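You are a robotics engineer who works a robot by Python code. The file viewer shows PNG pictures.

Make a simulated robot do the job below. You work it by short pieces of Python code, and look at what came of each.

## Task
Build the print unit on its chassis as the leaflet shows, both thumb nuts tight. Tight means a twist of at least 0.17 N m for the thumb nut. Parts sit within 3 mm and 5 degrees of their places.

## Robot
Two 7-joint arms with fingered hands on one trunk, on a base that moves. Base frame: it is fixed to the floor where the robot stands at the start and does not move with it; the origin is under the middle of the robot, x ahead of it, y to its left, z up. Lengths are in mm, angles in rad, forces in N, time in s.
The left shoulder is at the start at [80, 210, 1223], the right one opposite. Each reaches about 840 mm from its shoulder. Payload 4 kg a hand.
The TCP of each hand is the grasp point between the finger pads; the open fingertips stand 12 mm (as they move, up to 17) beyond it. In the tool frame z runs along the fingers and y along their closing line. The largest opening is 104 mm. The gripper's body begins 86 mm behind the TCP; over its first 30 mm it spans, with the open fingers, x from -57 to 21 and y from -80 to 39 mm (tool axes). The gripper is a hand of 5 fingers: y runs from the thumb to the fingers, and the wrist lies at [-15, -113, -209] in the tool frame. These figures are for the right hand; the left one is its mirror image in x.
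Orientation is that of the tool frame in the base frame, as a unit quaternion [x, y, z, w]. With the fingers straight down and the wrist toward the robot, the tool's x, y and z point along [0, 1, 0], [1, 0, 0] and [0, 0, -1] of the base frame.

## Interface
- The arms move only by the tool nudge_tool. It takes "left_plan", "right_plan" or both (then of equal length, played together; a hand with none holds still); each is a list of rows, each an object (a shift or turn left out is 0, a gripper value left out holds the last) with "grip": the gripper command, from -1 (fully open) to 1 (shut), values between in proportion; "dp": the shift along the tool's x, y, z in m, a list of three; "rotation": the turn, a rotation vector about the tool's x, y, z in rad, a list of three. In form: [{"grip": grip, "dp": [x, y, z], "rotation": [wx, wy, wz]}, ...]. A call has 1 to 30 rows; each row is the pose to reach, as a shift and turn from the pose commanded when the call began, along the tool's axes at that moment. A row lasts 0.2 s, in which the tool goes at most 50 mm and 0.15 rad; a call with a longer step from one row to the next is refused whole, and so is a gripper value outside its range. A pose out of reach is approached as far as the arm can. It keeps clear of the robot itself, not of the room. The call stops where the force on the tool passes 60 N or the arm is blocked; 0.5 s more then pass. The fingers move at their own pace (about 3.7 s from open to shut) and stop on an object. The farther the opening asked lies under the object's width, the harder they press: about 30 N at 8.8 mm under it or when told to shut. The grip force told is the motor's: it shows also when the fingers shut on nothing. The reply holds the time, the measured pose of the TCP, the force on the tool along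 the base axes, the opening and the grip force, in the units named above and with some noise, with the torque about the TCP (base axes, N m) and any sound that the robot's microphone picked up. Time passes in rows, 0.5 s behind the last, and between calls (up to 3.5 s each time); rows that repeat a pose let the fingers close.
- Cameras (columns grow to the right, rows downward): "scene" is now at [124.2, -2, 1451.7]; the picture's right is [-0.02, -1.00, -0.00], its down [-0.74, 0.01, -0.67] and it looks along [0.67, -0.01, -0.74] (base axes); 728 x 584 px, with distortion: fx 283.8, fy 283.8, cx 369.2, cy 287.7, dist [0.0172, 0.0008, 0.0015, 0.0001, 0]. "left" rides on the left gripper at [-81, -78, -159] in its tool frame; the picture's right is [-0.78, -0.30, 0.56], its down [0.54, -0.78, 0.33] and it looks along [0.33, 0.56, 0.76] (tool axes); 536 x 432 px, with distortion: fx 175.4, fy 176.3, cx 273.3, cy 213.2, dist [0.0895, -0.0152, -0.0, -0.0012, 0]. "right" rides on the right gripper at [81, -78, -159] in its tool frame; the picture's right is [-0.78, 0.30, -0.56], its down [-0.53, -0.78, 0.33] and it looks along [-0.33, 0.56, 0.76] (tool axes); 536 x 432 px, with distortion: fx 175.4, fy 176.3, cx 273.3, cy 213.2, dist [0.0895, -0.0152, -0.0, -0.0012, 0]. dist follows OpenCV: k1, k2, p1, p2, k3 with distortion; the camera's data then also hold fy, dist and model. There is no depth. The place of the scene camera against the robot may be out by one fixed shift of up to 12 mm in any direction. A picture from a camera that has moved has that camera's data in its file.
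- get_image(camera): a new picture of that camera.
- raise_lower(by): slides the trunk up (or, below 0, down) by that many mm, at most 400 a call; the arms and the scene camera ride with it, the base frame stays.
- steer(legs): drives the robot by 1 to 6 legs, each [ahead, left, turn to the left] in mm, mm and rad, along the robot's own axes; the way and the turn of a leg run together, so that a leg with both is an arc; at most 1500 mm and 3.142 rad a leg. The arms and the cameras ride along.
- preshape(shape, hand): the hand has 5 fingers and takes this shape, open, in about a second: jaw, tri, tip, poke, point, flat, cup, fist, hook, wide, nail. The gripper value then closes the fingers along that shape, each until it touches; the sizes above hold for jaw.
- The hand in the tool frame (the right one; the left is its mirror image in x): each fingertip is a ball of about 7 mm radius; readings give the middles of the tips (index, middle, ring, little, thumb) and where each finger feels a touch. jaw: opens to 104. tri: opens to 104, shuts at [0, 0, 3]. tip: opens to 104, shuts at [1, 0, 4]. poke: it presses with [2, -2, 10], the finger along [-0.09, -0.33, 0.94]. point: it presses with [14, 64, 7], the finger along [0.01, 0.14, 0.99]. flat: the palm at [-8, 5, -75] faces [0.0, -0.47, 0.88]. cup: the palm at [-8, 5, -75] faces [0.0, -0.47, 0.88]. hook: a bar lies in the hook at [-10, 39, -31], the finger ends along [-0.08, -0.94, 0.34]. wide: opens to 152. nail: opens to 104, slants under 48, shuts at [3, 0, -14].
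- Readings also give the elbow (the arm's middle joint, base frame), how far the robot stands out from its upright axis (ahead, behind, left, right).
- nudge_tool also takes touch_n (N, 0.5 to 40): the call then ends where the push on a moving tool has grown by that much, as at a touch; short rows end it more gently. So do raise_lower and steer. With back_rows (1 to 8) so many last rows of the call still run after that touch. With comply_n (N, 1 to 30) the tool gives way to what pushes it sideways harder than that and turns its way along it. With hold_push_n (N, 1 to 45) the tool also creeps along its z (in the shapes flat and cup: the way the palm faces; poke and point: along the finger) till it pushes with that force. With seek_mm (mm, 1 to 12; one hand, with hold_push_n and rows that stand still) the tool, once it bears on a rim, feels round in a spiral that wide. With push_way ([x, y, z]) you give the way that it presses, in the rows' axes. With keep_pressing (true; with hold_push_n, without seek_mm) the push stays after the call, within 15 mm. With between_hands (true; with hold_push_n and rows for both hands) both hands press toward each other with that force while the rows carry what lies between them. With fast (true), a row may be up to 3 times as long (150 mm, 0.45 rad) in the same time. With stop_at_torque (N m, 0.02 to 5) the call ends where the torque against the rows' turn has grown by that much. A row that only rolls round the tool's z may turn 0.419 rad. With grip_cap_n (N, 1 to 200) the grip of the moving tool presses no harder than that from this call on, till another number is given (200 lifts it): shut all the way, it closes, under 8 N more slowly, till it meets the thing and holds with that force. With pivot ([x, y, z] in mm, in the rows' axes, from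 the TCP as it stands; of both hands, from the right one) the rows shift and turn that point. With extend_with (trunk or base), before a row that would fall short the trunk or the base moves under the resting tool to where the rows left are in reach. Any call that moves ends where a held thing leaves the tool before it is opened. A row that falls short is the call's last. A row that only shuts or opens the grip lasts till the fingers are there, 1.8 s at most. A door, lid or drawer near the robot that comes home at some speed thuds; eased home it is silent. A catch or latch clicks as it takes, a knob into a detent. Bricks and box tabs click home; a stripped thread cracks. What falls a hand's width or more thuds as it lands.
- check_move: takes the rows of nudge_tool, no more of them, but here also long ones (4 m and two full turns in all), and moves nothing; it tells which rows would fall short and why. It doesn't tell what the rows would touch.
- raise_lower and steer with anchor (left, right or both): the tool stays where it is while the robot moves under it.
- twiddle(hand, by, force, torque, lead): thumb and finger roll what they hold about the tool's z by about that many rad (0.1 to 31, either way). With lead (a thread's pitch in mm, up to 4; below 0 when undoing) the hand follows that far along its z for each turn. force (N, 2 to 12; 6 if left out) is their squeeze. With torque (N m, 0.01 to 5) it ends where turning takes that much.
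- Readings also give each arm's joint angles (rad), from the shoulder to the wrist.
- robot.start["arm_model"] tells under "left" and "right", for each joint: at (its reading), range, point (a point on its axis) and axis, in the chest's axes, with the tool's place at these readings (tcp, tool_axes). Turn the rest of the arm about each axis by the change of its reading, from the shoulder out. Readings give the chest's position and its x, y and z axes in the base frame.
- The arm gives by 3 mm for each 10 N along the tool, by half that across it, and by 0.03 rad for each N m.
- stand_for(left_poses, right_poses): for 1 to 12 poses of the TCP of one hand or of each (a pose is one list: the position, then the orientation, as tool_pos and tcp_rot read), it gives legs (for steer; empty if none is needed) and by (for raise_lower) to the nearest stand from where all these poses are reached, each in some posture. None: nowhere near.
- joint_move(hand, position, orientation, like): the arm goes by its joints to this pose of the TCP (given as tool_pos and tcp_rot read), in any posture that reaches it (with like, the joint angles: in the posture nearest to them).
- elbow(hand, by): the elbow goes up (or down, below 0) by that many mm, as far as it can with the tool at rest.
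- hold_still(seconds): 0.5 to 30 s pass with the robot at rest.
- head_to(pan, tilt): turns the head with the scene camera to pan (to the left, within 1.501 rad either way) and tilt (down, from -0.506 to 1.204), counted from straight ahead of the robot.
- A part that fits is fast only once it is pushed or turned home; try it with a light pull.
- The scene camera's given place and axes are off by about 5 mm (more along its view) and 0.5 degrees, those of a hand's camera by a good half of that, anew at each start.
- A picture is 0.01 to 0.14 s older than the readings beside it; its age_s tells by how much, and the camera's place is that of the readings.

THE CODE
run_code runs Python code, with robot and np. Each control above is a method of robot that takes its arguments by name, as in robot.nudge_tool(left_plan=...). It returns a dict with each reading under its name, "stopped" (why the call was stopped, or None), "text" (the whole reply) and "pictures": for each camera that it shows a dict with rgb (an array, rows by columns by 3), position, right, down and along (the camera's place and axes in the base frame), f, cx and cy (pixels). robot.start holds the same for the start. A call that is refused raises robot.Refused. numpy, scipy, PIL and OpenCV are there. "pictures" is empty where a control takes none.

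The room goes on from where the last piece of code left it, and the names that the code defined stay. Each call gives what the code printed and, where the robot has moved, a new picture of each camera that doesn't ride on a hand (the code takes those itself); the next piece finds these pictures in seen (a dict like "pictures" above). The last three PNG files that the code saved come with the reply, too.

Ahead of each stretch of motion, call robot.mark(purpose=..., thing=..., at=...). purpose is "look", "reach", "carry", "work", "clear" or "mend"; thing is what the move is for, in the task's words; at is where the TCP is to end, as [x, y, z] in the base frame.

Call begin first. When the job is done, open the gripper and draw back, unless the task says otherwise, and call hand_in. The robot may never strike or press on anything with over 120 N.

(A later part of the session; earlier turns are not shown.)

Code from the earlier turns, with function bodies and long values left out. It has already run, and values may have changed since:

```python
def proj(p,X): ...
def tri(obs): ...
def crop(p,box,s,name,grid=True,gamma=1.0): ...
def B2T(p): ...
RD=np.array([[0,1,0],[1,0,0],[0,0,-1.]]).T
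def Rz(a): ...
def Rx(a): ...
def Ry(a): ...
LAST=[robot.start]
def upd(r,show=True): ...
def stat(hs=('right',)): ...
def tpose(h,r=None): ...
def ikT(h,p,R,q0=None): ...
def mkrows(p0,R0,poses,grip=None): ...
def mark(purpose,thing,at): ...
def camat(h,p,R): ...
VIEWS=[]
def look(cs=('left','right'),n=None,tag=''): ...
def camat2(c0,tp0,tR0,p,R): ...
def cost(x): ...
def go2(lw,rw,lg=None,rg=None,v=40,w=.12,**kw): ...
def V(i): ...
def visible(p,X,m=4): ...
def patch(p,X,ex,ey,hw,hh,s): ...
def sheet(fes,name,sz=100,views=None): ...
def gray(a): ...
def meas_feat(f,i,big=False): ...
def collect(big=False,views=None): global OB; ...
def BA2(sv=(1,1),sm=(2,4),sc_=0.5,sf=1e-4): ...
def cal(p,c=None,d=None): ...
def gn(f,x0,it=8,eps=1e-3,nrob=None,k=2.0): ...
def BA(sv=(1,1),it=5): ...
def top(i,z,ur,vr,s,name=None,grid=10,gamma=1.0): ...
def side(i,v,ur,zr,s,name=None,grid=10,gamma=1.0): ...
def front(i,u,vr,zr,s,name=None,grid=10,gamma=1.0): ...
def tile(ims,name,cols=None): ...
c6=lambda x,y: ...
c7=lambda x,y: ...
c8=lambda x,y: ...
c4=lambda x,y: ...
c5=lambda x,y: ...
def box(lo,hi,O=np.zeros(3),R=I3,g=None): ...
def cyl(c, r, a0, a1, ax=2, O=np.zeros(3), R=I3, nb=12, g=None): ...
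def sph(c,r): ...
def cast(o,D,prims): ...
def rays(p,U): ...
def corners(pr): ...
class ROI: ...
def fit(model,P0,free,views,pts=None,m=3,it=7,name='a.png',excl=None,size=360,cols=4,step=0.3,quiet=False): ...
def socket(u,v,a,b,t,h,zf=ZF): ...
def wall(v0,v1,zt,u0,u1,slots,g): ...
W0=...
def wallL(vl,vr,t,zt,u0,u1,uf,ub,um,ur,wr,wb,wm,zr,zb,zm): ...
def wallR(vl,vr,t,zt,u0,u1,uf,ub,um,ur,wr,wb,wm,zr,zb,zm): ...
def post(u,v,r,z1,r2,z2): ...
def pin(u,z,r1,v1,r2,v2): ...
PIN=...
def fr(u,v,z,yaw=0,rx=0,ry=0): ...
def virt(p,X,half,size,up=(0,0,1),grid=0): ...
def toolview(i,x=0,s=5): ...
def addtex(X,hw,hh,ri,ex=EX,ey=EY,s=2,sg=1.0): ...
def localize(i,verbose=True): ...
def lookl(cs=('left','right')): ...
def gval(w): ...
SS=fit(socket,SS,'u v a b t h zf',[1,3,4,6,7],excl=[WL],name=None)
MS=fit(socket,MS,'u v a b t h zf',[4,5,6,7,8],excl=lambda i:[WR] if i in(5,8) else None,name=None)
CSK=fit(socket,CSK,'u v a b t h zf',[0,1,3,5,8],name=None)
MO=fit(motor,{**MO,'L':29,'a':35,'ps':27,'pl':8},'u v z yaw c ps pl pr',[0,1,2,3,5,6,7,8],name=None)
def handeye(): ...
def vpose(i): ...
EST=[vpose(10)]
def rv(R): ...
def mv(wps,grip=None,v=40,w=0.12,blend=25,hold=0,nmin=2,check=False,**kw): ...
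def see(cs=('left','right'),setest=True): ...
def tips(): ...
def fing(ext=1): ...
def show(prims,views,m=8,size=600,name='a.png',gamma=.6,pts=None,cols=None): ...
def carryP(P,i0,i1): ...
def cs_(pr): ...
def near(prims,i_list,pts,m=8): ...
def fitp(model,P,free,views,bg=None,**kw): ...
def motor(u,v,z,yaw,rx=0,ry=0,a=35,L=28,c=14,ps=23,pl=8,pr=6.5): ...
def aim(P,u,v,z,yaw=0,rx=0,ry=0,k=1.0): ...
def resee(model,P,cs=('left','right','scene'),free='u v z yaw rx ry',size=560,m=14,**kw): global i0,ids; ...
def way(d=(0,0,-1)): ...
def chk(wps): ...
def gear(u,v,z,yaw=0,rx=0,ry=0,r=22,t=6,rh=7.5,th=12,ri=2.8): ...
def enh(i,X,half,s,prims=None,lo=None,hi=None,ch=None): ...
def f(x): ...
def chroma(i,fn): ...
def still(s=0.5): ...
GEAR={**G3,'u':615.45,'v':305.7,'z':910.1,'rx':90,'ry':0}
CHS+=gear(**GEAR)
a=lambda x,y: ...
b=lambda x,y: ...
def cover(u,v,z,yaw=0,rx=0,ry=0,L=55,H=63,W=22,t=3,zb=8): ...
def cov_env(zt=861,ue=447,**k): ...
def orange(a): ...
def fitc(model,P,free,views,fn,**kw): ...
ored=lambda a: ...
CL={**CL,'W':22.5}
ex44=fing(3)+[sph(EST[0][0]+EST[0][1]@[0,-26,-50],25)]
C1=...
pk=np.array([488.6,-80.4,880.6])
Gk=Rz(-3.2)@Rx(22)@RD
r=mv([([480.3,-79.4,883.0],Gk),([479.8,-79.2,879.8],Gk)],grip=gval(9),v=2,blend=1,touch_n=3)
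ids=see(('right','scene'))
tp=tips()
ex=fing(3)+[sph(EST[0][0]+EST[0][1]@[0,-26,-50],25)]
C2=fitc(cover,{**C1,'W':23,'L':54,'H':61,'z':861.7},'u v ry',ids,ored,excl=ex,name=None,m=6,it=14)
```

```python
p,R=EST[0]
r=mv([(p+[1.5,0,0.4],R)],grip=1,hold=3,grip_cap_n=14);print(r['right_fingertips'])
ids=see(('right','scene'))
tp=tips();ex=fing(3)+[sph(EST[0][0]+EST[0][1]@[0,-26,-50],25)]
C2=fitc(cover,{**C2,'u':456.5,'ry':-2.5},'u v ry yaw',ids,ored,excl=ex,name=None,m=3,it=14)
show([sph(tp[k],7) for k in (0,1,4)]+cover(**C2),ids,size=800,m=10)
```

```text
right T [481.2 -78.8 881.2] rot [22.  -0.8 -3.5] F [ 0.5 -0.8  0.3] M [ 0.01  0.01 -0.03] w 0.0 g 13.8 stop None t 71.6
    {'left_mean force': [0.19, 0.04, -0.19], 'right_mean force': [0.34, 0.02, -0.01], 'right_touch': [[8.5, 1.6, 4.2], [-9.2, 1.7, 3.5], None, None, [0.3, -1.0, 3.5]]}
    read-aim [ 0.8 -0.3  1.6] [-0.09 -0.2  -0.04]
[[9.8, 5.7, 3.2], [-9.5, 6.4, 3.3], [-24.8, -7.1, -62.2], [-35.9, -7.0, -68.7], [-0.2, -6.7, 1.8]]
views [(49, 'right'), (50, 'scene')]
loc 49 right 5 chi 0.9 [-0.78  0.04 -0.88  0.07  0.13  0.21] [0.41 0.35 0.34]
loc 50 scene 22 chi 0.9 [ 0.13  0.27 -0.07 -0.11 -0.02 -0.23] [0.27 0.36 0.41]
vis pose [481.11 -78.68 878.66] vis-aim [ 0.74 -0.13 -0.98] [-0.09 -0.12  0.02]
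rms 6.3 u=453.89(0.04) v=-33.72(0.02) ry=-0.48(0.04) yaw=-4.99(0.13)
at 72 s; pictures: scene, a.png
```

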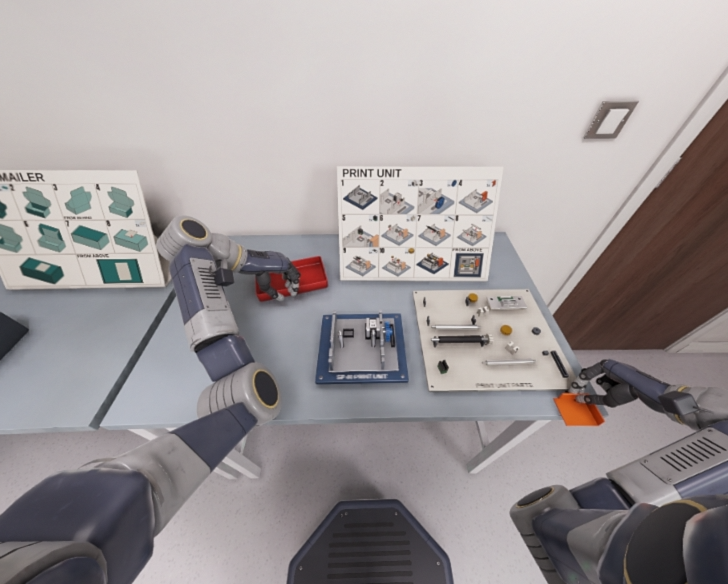

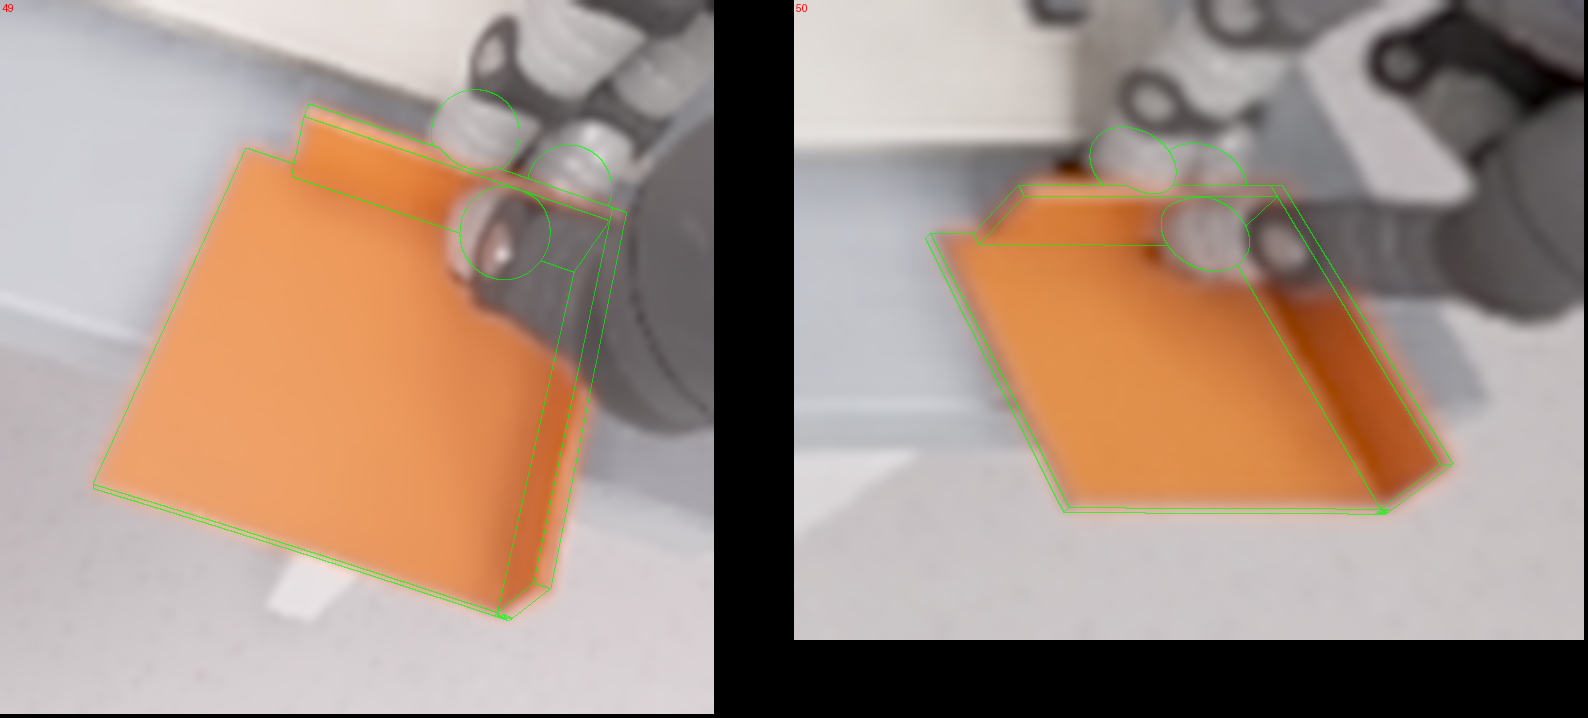

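```python
p,R=EST[0];i0=ids[0]
r=mv([(p+[0,0,22],R),([540,-40,935],Rx(5)@RD)],v=12,w=.08,blend=10);print(r['right_fingertips'])
ids=see(('right','scene'))
C3=carryP(C2,i0,ids[0]);i0=ids[0];print({k:round(C3[k],2) for k in 'u v z yaw rx ry'.split()})
ex=fing(3)+[sph(EST[0][0]+EST[0][1]@[0,-26,-50],25)]
C3=fitc(cover,C3,'u v z rx ry yaw',ids,ored,excl=ex,m=4,it=14)
t=aim(C3,625.5,288.1,875.5);print(t,rv(t[1]@RD.T))
chk([([600,120,1000],Rx(-35)@RD),(t[0]+[0,-8,75],t[1]),t]);print(ikT('right',*t));print(B2T(LAST[0]['left_elbow']))
```

```text
right T [540.4 -40.  936.1] rot [5.  0.3 0. ] F [0.1 0.7 0.4] M [0.01 0.   0.  ] w 0.0 g 14.2 stop None t 74.0
    {'right_touch': [[8.1, 1.3, 4.0], [-9.5, 2.5, 3.4], None, None, [0.7, -1.4, 3.0]]}
    read-aim [0.4 0.  1.1] [0.02 0.26 0.06]
[[9.8, 5.7, 3.2], [-9.5, 6.4, 3.3], [-24.7, -4.1, -65.8], [-36.7, -5.5, -70.0], [-0.2, -6.7, 1.8]]
views [(51, 'right'), (52, 'scene')]
loc 51 right 5 chi 0.7 [-0.6  -0.3   0.07  0.53  0.05 -0.34] [0.33 0.32 0.3 ]
loc 52 scene 23 chi 0.8 [ 0.15  0.29 -0.15 -0.13 -0.06 -0.28] [0.27 0.35 0.4 ]
vis pose [539.79 -39.65 935.91] vis-aim [-0.21  0.35  0.91] [-0.01  0.24 -0.09]
{'u': np.float64(509.82), 'v': np.float64(-3.23), 'z': np.float64(907.17), 'yaw': np.float64(-5.24), 'rx': np.float64(73.0), 'ry': np.float64(2.99)}
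rms 6.3 u=509.74(0.05) v=-2.72(0.03) z=908.67(0.10) rx=74.07(0.18) ry=3.04(0.05) yaw=-3.81(0.16)
(array([652.095, 305.964, 920.021]), array([[ 0.028,  0.997,  0.077],
       [ 0.36 ,  0.062, -0.931],
       [-0.933,  0.053, -0.357]])) [-68.938  -4.821   1.268]
every row is in reach
(array([-0.456,  0.76 , -0.832,  0.959, -0.75 , -1.91 ,  0.402]), np.float64(0.05708881738080025), array([[ 216.298,  139.172, 1292.998],
       [ 216.301,  139.19 , 1222.997],
       [ 271.909,  166.953, 1157.794],
       [ 399.261,  214.089,  996.451],
       [ 432.63 ,  305.233, 1010.1  ],
       [ 522.422,  488.277, 1002.619],
       [ 568.794,  438.83 ,  984.925]]))
[ 428.295  538.84  1011.2  ]
at 74 s; pictures: scene, a.png
```

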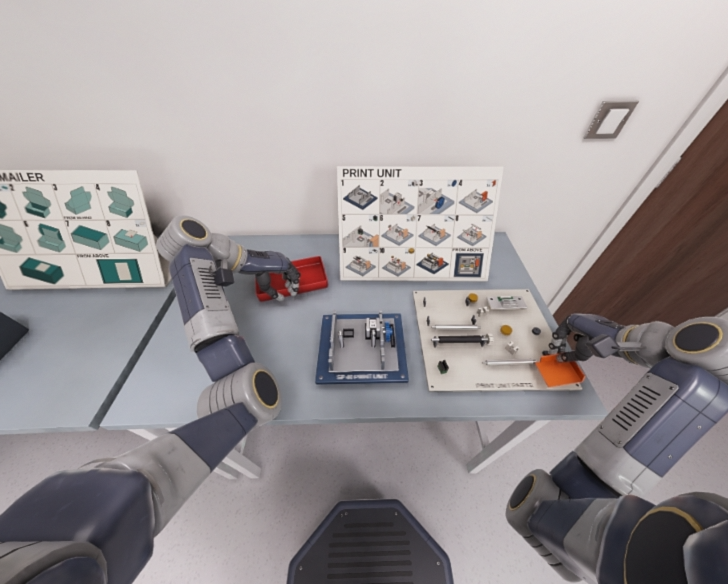

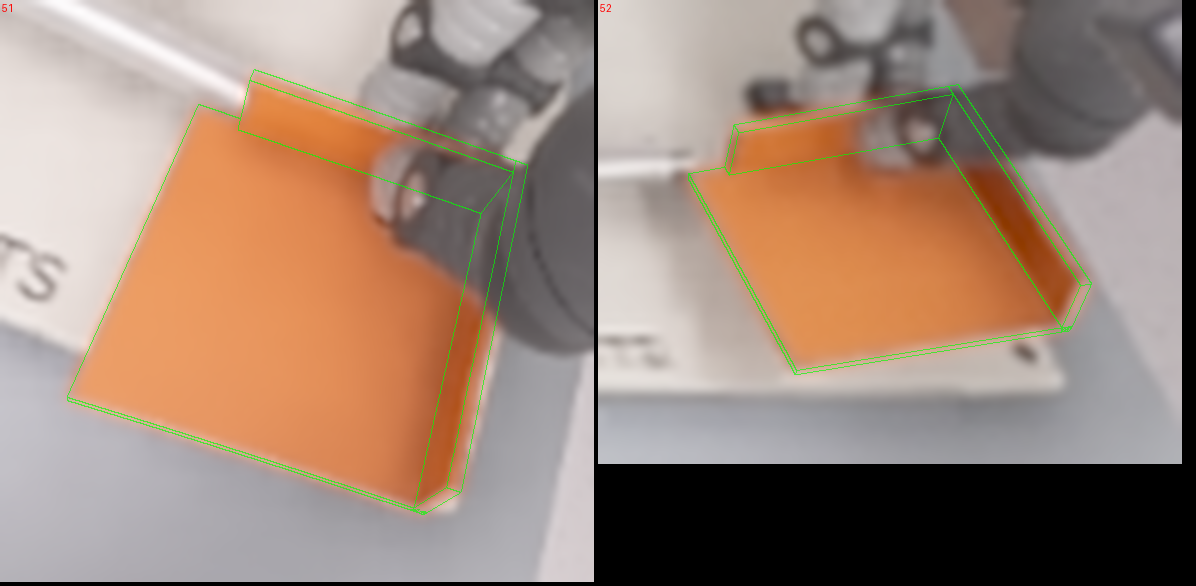

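```python
pl,Rl=tpose('left');q0=np.array(LAST[0]['left_joint angles'])
for d in (-.9,-.6,-.3,0,.3):
    q,e,pts=ikT('left',pl,Rl,q0+[0,0,d,0,-d,0,0]);print(d,q,round(e,2),pts[3],pts[4])
q,e,pts=ikT('left',pl+[0,70,0],Rl);print(q,e,pts[3],pts[4])
```

```text
-0.9 [ 0.379  0.818 -0.27   1.151  0.905 -1.637 -0.923] 0.01 [ 401.457  641.906 1003.906] [ 483.65   647.833 1057.121]
-0.6 [ 0.233  0.803 -0.004  1.151  0.732 -1.715 -0.996] 0.0 [ 409.124  607.602 1000.394] [ 488.375  626.686 1054.962]
-0.3 [ 0.091  0.816  0.255  1.151  0.557 -1.777 -1.08 ] 0.0 [ 417.835  574.45  1003.515] [ 493.745  606.25  1056.891]
0 [-0.043  0.856  0.51   1.151  0.369 -1.825 -1.179] 0.0 [ 427.72   541.96  1013.321] [ 499.839  586.224 1062.942]
0.3 [-0.16   0.923  0.759  1.151  0.164 -1.855 -1.292] 0.0 [ 438.807  510.651 1030.578] [ 506.674  566.926 1073.585]
[ 0.123  0.922  0.507  1.03   0.36  -1.87  -1.303] 0.008171847365759606 [ 440.748  579.555 1027.858] [ 508.826  633.905 1072.959]
at 74 s; pictures: none, as the robot has not moved
```

```python
mark('mend','orange cover',t[0])
r=upd(robot.elbow(hand='left',by=-13),False);print(B2T(r['left_elbow']),r['stopped'],r['left_joint angles']);stat(('left','right'))
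```

```text
[ 419.234  573.716 1003.7  ] None [0.079, 0.806, 0.278, 1.176, 0.545, -1.792, -1.084]
left T [711.9 540.6 936.4] rot [ -8.2  -1.5 -56.9] F [0.1 0.  0.3] M [ 0.01  0.02 -0.05] w 16.0 g 0.0 stop None t 74.8
right T [540.2 -39.9 936.4] rot [5.  0.3 0. ] F [-0.1 -0.3 -1. ] M [ 0.02  0.01 -0.02] w 0.0 g 14.8 stop None t 74.8
    {'right_touch': [[7.8, 0.3, 4.2], [-9.2, 1.4, 3.6], None, None, [-0.2, -0.2, 3.1]]}
at 75 s; pictures: scene
```

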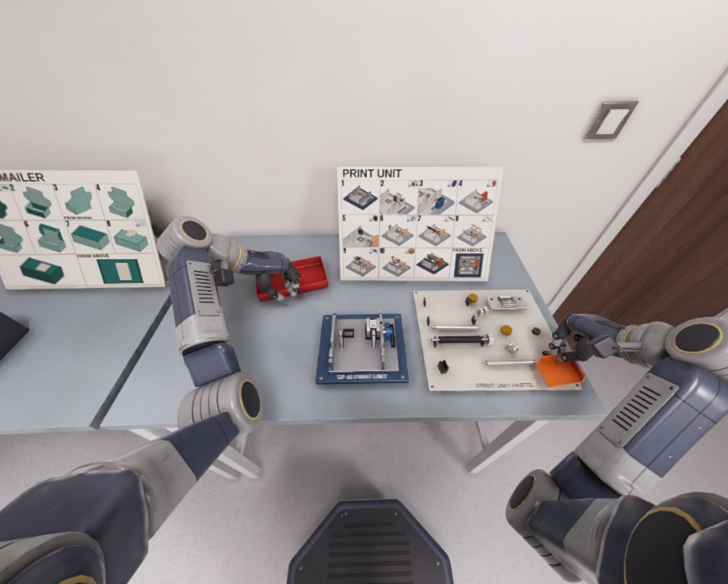

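```python
t=aim(C3,627.5,282,915,rx=4)
mark('carry','orange cover',t[0]+[-2,6,-39])
r=mv([([600,120,1000],Rx(-35)@RD),(t[0]+[0,-8,42],t[1]),t],v=26,w=.1,blend=14);print(r['right_fingertips'])
ids=see(('left','right','scene'))
C4=carryP(C3,i0,ids[1]);i0=ids[1];print({k:round(C4[k],2) for k in 'u v z yaw rx ry'.split()})
show(cover(**C4)+CHS,ids,m=25,size=640,pts=cs_(cover(**C4)+socket(**CSK)))
crop(VIEWS[ids[1]],(0,0,536,432),2.4,'b.png',gamma=.7)
```

```text
right T [654.8 296.1 962.1] rot [-64.8  -4.9   1.1] F [-0.4 -0.9  0.4] M [-0.01 -0.03  0.  ] w 0.0 g 13.8 stop None t 79.3
    {'right_touch': [[6.9, -0.1, 3.9], [-9.2, 1.3, 2.8], None, None, [-0.2, -1.9, 2.6]]}
    read-aim [ 0.7 -0.6  1.4] [ 0.09 -0.08  0.09]
[[8.6, 4.9, 4.1], [-9.5, 6.4, 3.3], [-24.7, -4.1, -65.8], [-36.7, -5.5, -70.0], [-0.3, -6.8, 2.9]]
views [(53, 'left'), (54, 'right'), (55, 'scene')]
loc 53 left 16 chi 1.1 [-0.67  0.21  0.98 -0.1  -0.82  0.07] [0.18 0.12 0.18]
loc 54 right 10 chi 1.1 [ 0.86 -0.15  1.12 -0.63  0.35 -0.53] [0.19 0.19 0.22]
loc 55 scene 18 chi 0.7 [ 0.09  0.23 -0.14 -0.28 -0.17 -0.05] [0.36 0.44 0.41]
vis pose [653.57 296.54 961.93] vis-aim [-0.53 -0.17  1.27] [-0.02 -0.03 -0.15]
{'u': np.float64(626.95), 'v': np.float64(281.88), 'z': np.float64(916.27), 'yaw': np.float64(-0.15), 'rx': np.float64(3.98), 'ry': np.float64(-0.04)}
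at 79 s; pictures: scene, a.png, b.png
```

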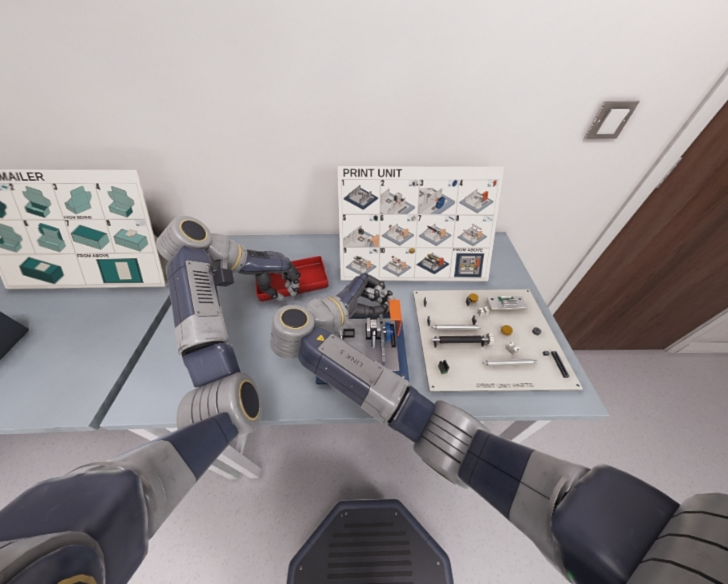

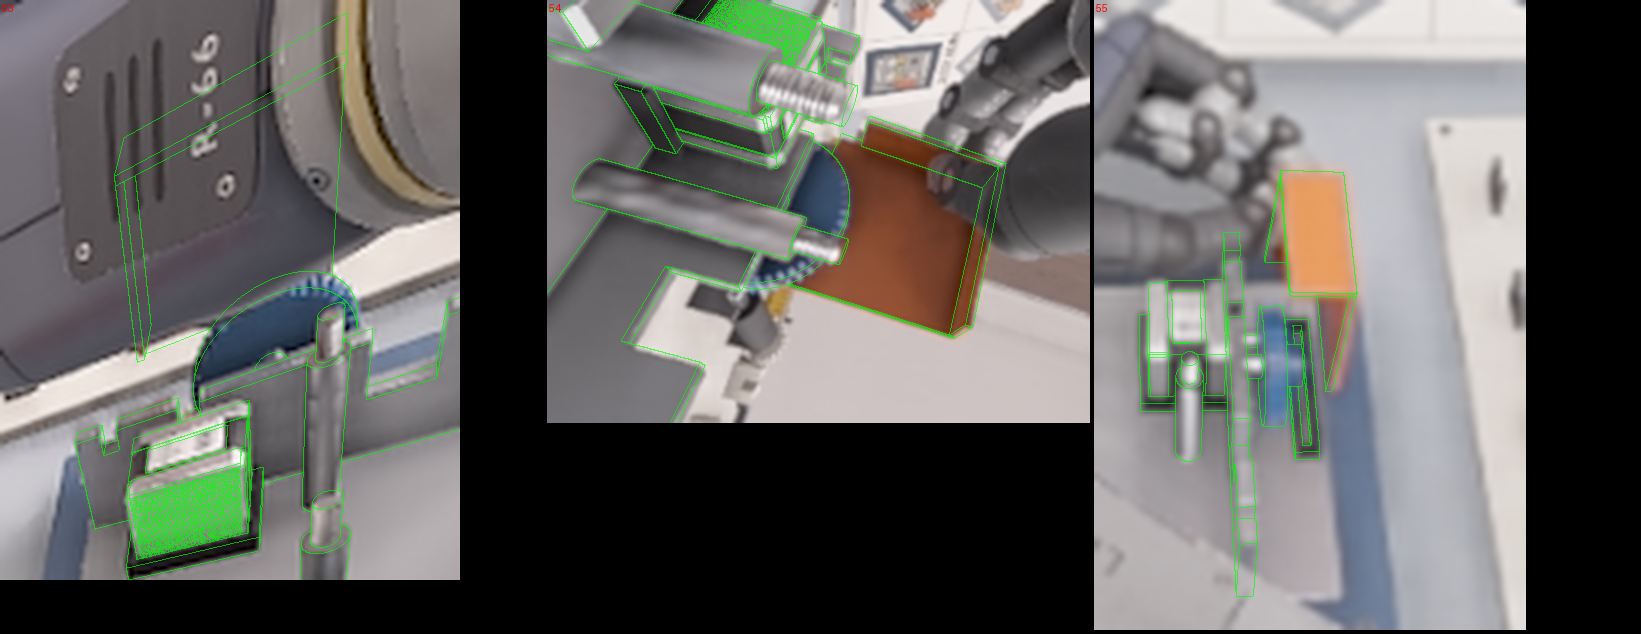

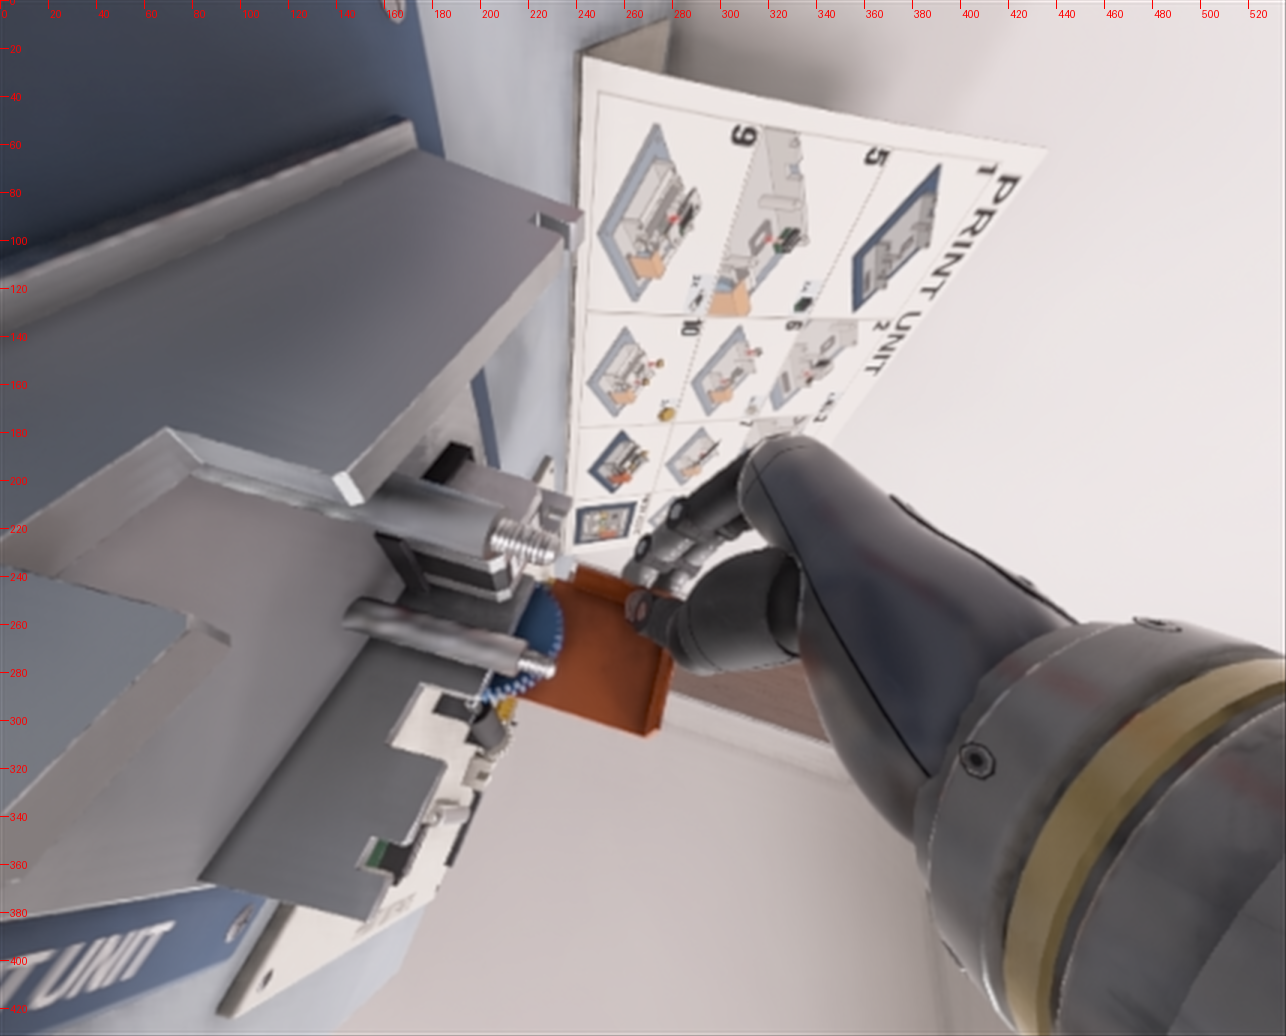

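```python
MOT=motor(**{**MO,'u':638.3,'v':333.3,'z':892.7,'yaw':0})
CH0=wallL(**W0)+wallR(**W0)+[a[:5]+(52,) for a in socket(**SS)]+[a[:5]+(53,) for a in socket(**MS)]+[a[:5]+(54,) for a in socket(**CSK)]+post(600.6,405.4,5,926,3,938)+post(600.6,333.3,5,926,3,938)+pin(**PIN)+[a[:5]+(55 if a[5] else None,) for a in MOT]+gear(**GEAR)
def regroup(pr,base): return [a[:5]+((base+60+k) if a[5] is None else base+a[5],) for k,a in enumerate(pr)]
CHS=regroup(CH0,100)
def hand_ex(e=2):
    p,R=EST[0];return fing(e)+[sph(p+R@[0,-24,-50],24),box([-40,-60,-130],[20,45,-55],p,R)]
C4={**C4,'W':22.3,'t':2.4,'zb':9}
C5=fitp(cover,C4,'u v z yaw rx ry',ids[1:],excl=hand_ex(),m=3,it=10,size=700)
C6=fitp(cover,C5,'u v z yaw rx ry W t L',ids[1:],excl=hand_ex(),m=3,it=10,name=None)
CS2=fit(socket,CSK,'u v a b t h zf',[0,1,3,5,8,17,20],name='b.png',size=420)
tt=aim(C5,625.5,288.1,876,rx=4);print(tt[0],(np.array([600.6,405.4,938])-tt[0])@tt[1],proj(camat2(V(ids[1]),*EST[0],*tt),np.array([600.6,405.4,938])))
```

```text
rms 12.3 u=625.45(0.09) v=282.68(0.17) z=916.28(0.09) yaw=-1.41(0.23) rx=4.54(0.21) ry=0.51(0.10)
rms 12.6 u=624.97(0.09) v=283.24(0.17) z=915.97(0.10) yaw=-1.29(0.21) rx=5.52(0.17) ry=0.73(0.10) W=23.58(0.28) t=1.82(0.16) L=53.15(0.12)
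rms 15.2 u=625.44(0.04) v=287.91(0.03) a=54.79(0.10) b=3.45(0.04) t=2.97(0.04) h=5.45(0.17) zf=876.82(0.13)
[652.781 303.048 921.811] [  26.308  -42.632 -104.648] [323.195 256.751]
at 79 s; pictures: a.png, b.png
```

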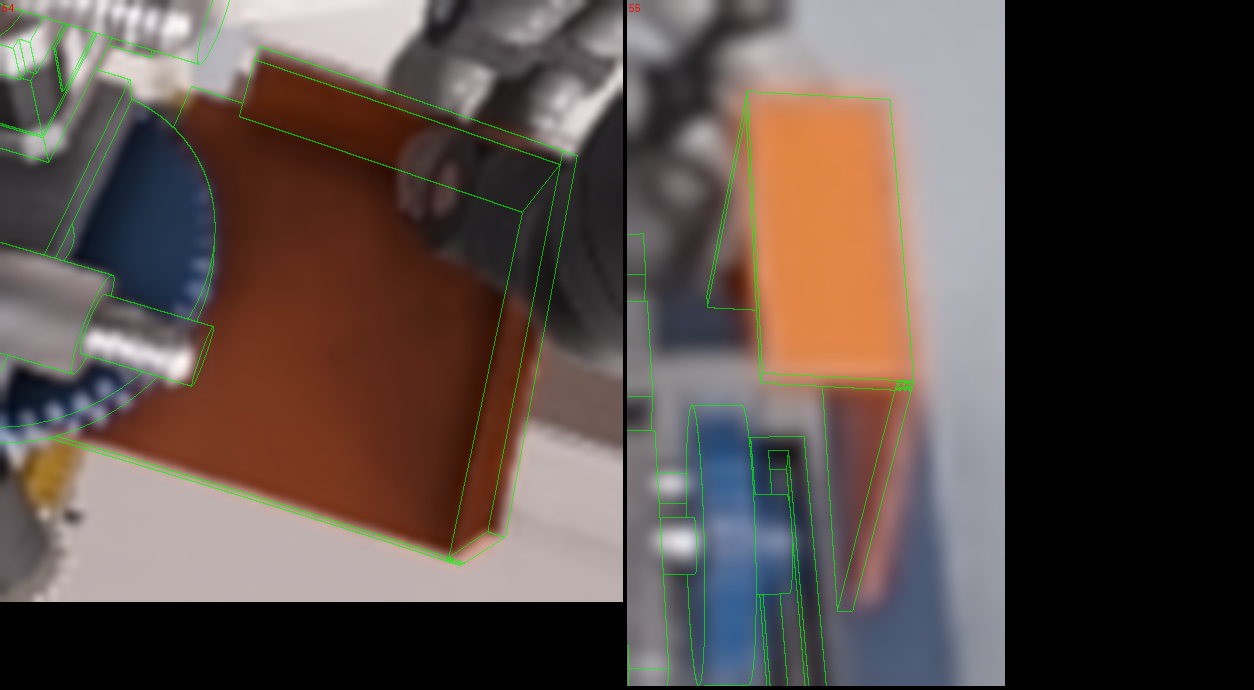

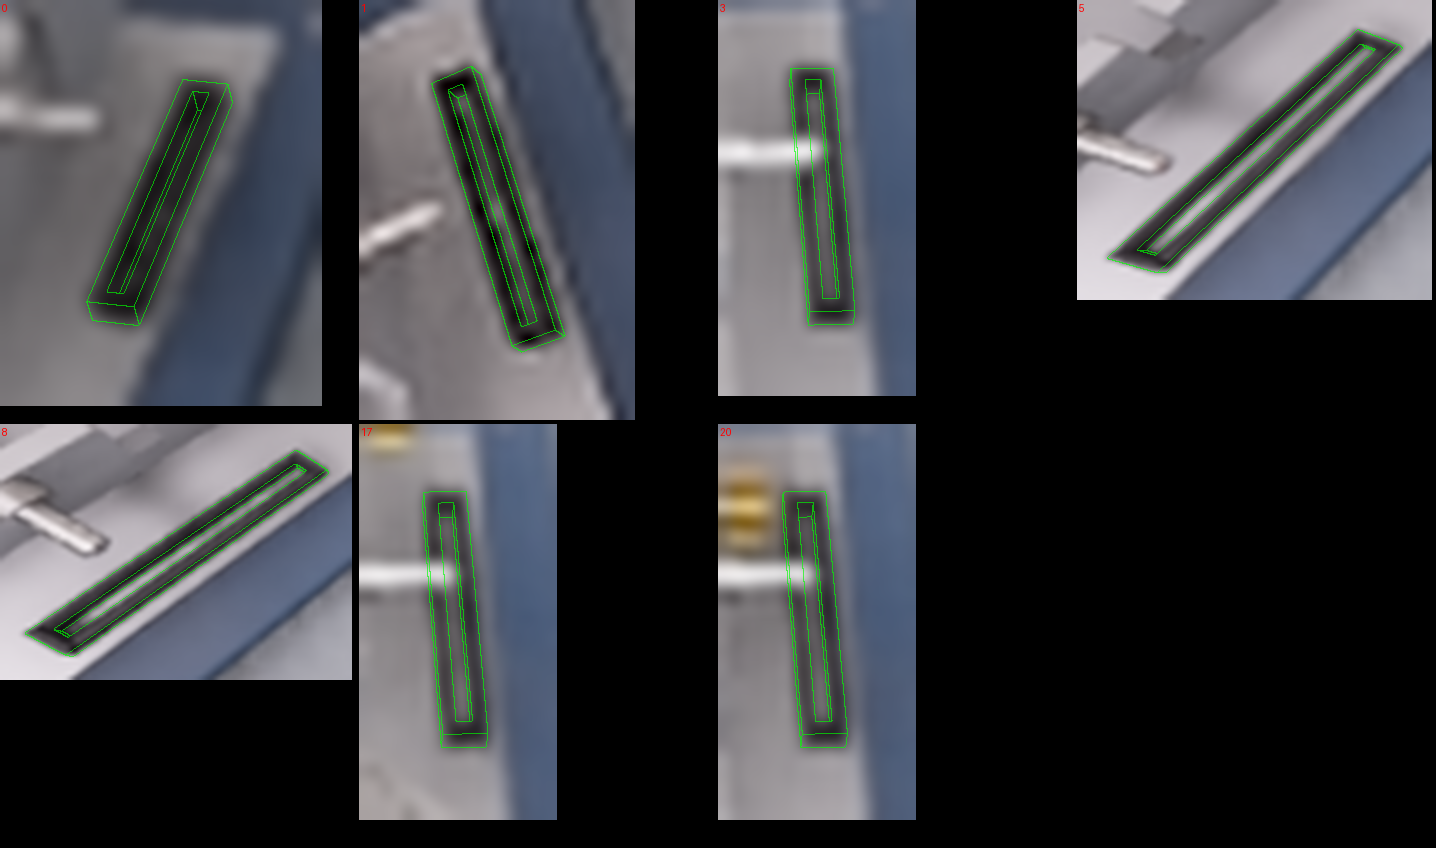

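```python
tile([enh(54,[626,290,948],40,12,None,0,200),enh(55,[626,288,950],24,20,None,20,220)],'a.png')
a=VIEWS[55]['rgb']
for y in range(320,337): print(y,np.round(a[y,393:406,0]-a[y,393:406,2]).astype(int))
```

```text
320 [ 75  77  83  93 104 113 116 106  71  26  -2 -11 -13]
321 [ 33  35  41  56  73  85  93  87  57  17  -5 -12 -13]
322 [ 10  10  16  34  54  70  80  74  44   9  -8 -12 -13]
323 [  3   2   7  24  46  64  75  66  33   1 -11 -12 -13]
324 [  1   0   4  20  43  63  73  59  23  -6 -14 -13 -12]
325 [ -1  -2   1  17  41  61  69  50  13 -13 -18 -14 -12]
326 [ -2  -3   0  16  39  60  65  41   3 -20 -20 -15 -12]
327 [ -5  -5  -1  14  39  61  62  33  -5 -24 -22 -16 -12]
328 [-12  -7  -2  12  39  62  61  28 -11 -27 -23 -16 -13]
329 [-18  -9  -5   9  37  61  57  21 -17 -30 -25 -16 -13]
330 [-22 -11  -7   7  36  60  51  12 -22 -33 -27 -18 -14]
331 [-24 -12  -7   7  38  61  45   4 -27 -35 -28 -19 -14]
332 [-26 -13  -5  10  43  62  39  -4 -32 -37 -30 -20 -14]
333 [-27 -13  -4  13  45  59  30 -11 -35 -39 -31 -20 -15]
334 [-22 -10  -3  13  40  48  18 -20 -39 -40 -31 -21 -14]
335 [-14  -7  -5   5  22  23  -2 -29 -41 -40 -32 -22 -15]
336 [ -6  -4  -7  -7  -4  -8 -24 -38 -43 -41 -33 -23 -15]
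at 79 s; pictures: a.png
```

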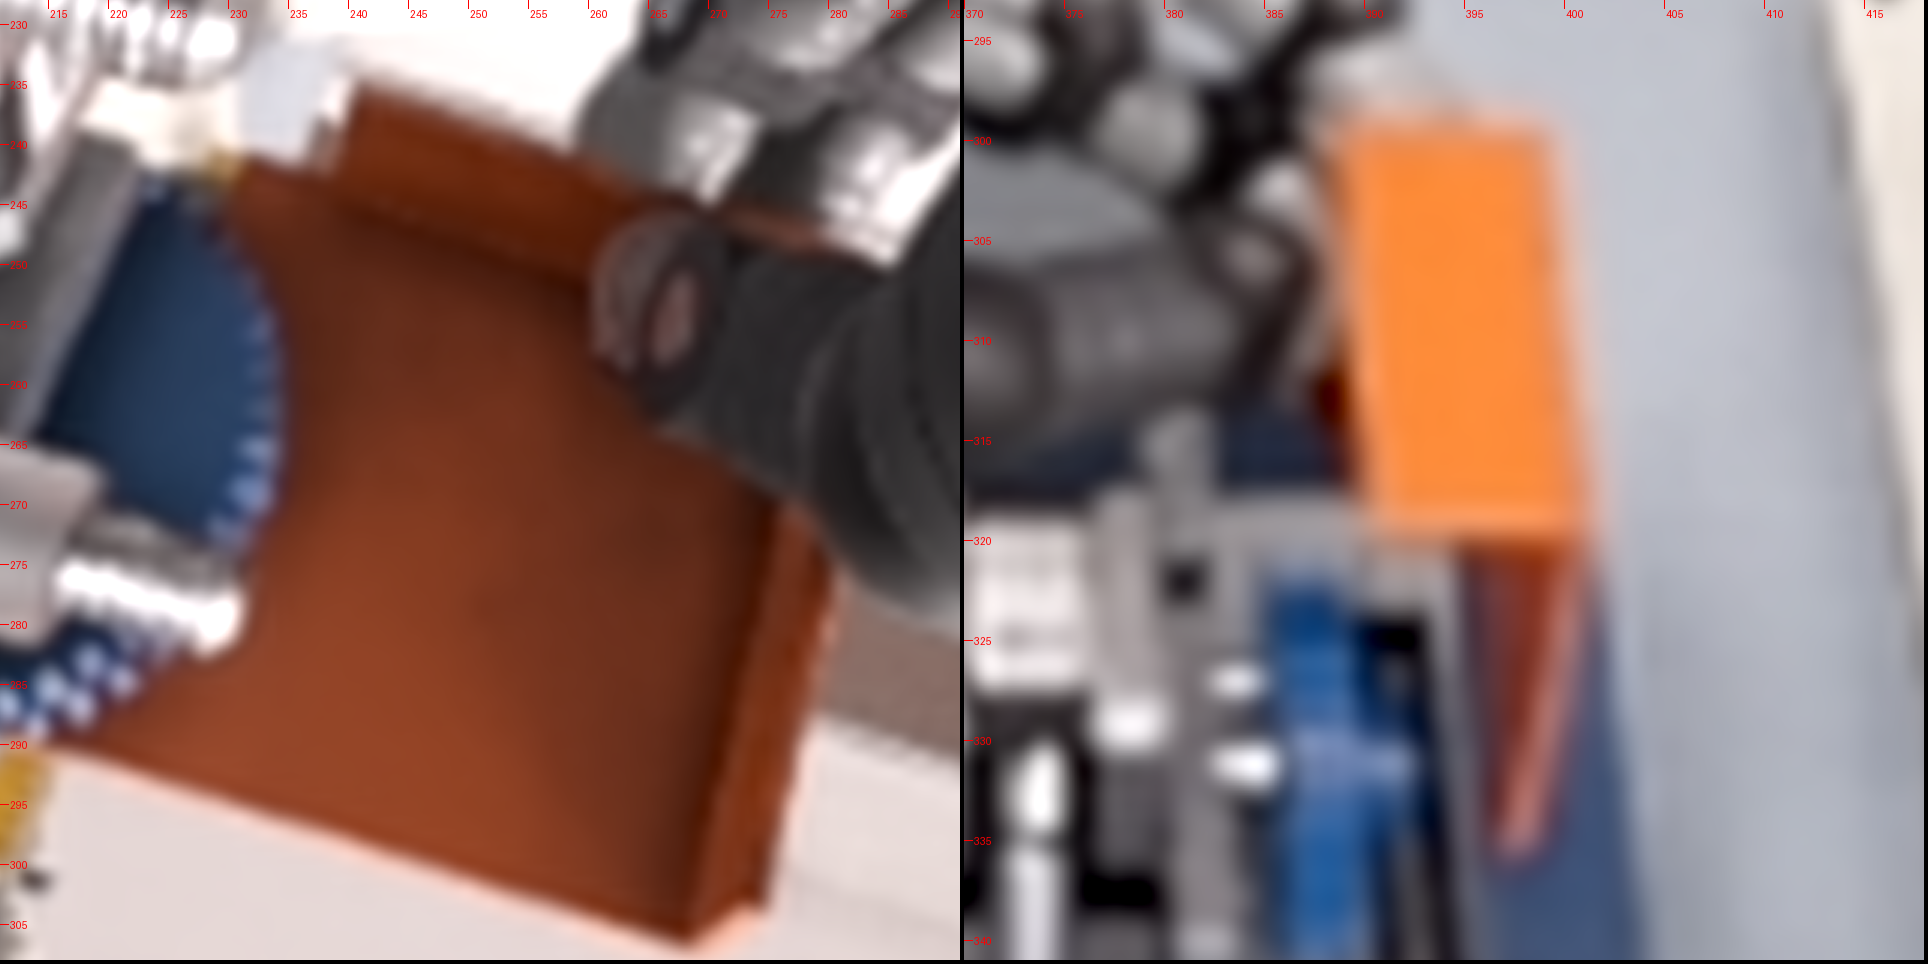

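```python
BASE=[box([517.5,262.3,860.5],[694.5,457,871],g=95),box([538.3,280.3,871],[677.3,430.5,875.3],g=96)]
CHS=CHS+BASE
def fitpts(P,free,obs):
    free=free.split()
    def f(x):
        Q_={**P,**dict(zip(free,x))};O,R=fr(*[Q_[k] for k in 'u v z yaw rx ry'.split()])
        return np.concatenate([proj(V(i),O+R@np.array(L))-uv for i,L,uv in obs])
    x,sd,r=gn(f,[P[k] for k in free],10,k=1);print(dict(zip(free,x.round(2).tolist())),(sd*.3).round(2),r.round(1));return {**P,**dict(zip(free,x))}
C5=fitpts(C4,'u v z yaw rx ry',[(55,[-27,0,0],(397.65,335.6)),(55,[27,-1.2,61],(399.45,299.2)),(55,[-27,-1.2,61],(401.6,319.2)),(55,[-27,21,61],(390.3,319.2)),(55,[27,21,61],(388.6,299.2)),(54,[-27,21,61],(275.2,303.8)),(54,[-27,-1.2,61],(269.3,307.3)),(54,[27,21,9],(240.5,234.4))])
C6=fitp(cover,C5,'u v z yaw rx ry',ids[1:],excl=hand_ex(),m=3,it=10,size=700)
```

```text
{'u': 626.57, 'v': 280.01, 'z': 916.55, 'yaw': -0.02, 'rx': 2.39, 'ry': 0.29} [0.31 0.54 0.2  0.5  0.56 0.32] [-0.2  0.1 -0.3 -0.1 -0.2  0.   0.3 -0.1  0.4 -0.3 -0.3 -0.   0.3  0.2 -0.1 -0.1]
rms 12.3 u=626.13(0.09) v=280.69(0.16) z=915.99(0.09) yaw=-0.41(0.22) rx=3.07(0.21) ry=0.05(0.11)
at 79 s; pictures: a.png
```

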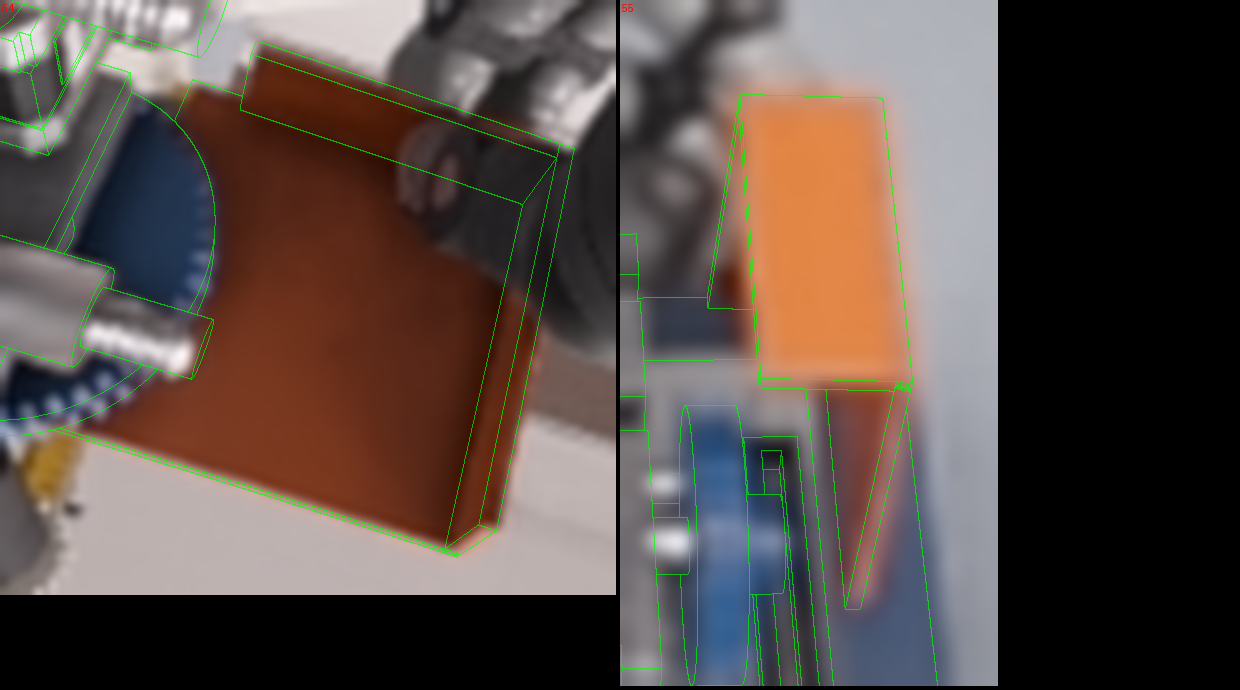

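```python
C5={**C5,'u':626.3,'v':279.9,'z':916.3,'yaw':-0.2,'rx':2.3,'ry':.15}
t1=aim(C5,625.8,285.5,898,rx=3.5);t2=aim(C5,625.5,288,885,rx=3.5)
r=mv([t1,t2],v=5,blend=4,touch_n=2.5);print(r['right_fingertips'])
ids=see(('right','scene'))
C6=carryP(C5,i0,ids[0]);i0=ids[0];print({k:round(C6[k],2) for k in 'u v z yaw rx ry'.split()})
pr=cover(**C6)+[a[:5]+(54,) for a in socket(**CSK)]
tile([enh(ids[1],[620,288,910],24,18,None,20,220),enh(ids[1],[620,288,910],24,18,pr,20,220)],'a.png')
tile([enh(ids[0],[626,290,930],60,7,None,0,200),enh(ids[0],[626,290,930],60,7,cover(**C6)+CHS,0,200)],'b.png')
```

```text
right T [652.  303.6 930.9] rot [-64.  -5.   1.] F [-0.4  0.   0.1] M [ 0.02 -0.04 -0.01] w 0.0 g 14.0 stop None t 81.4
    {'right_touch': [[6.9, -0.3, 3.9], [-8.8, 1.3, 3.1], None, None, [-1.6, -1.7, 2.8]]}
    read-aim [-0.6 -0.1 -0.1] [-0.19  0.05 -0.02]
[[8.6, 4.9, 4.1], [-9.5, 6.4, 3.3], [-24.7, -4.1, -65.8], [-36.7, -5.5, -70.0], [-0.3, -6.8, 2.9]]
views [(56, 'right'), (57, 'scene')]
loc 56 right 4 chi 0.9 [ 0.74  0.59  0.33  0.83 -0.09 -0.34] [0.27 0.2  0.22]
loc 57 scene 19 chi 0.7 [ 0.02  0.22 -0.02 -0.22 -0.05 -0.13] [0.36 0.43 0.41]
vis pose [652.9  303.34 931.9 ] vis-aim [ 0.32 -0.43  0.85] [-0.27  0.18  0.02]
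{'u': np.float64(625.68), 'v': np.float64(287.33), 'z': np.float64(886.01), 'yaw': np.float64(0.01), 'rx': np.float64(3.22), 'ry': np.float64(0.18)}
at 81 s; pictures: scene, a.png, b.png
```

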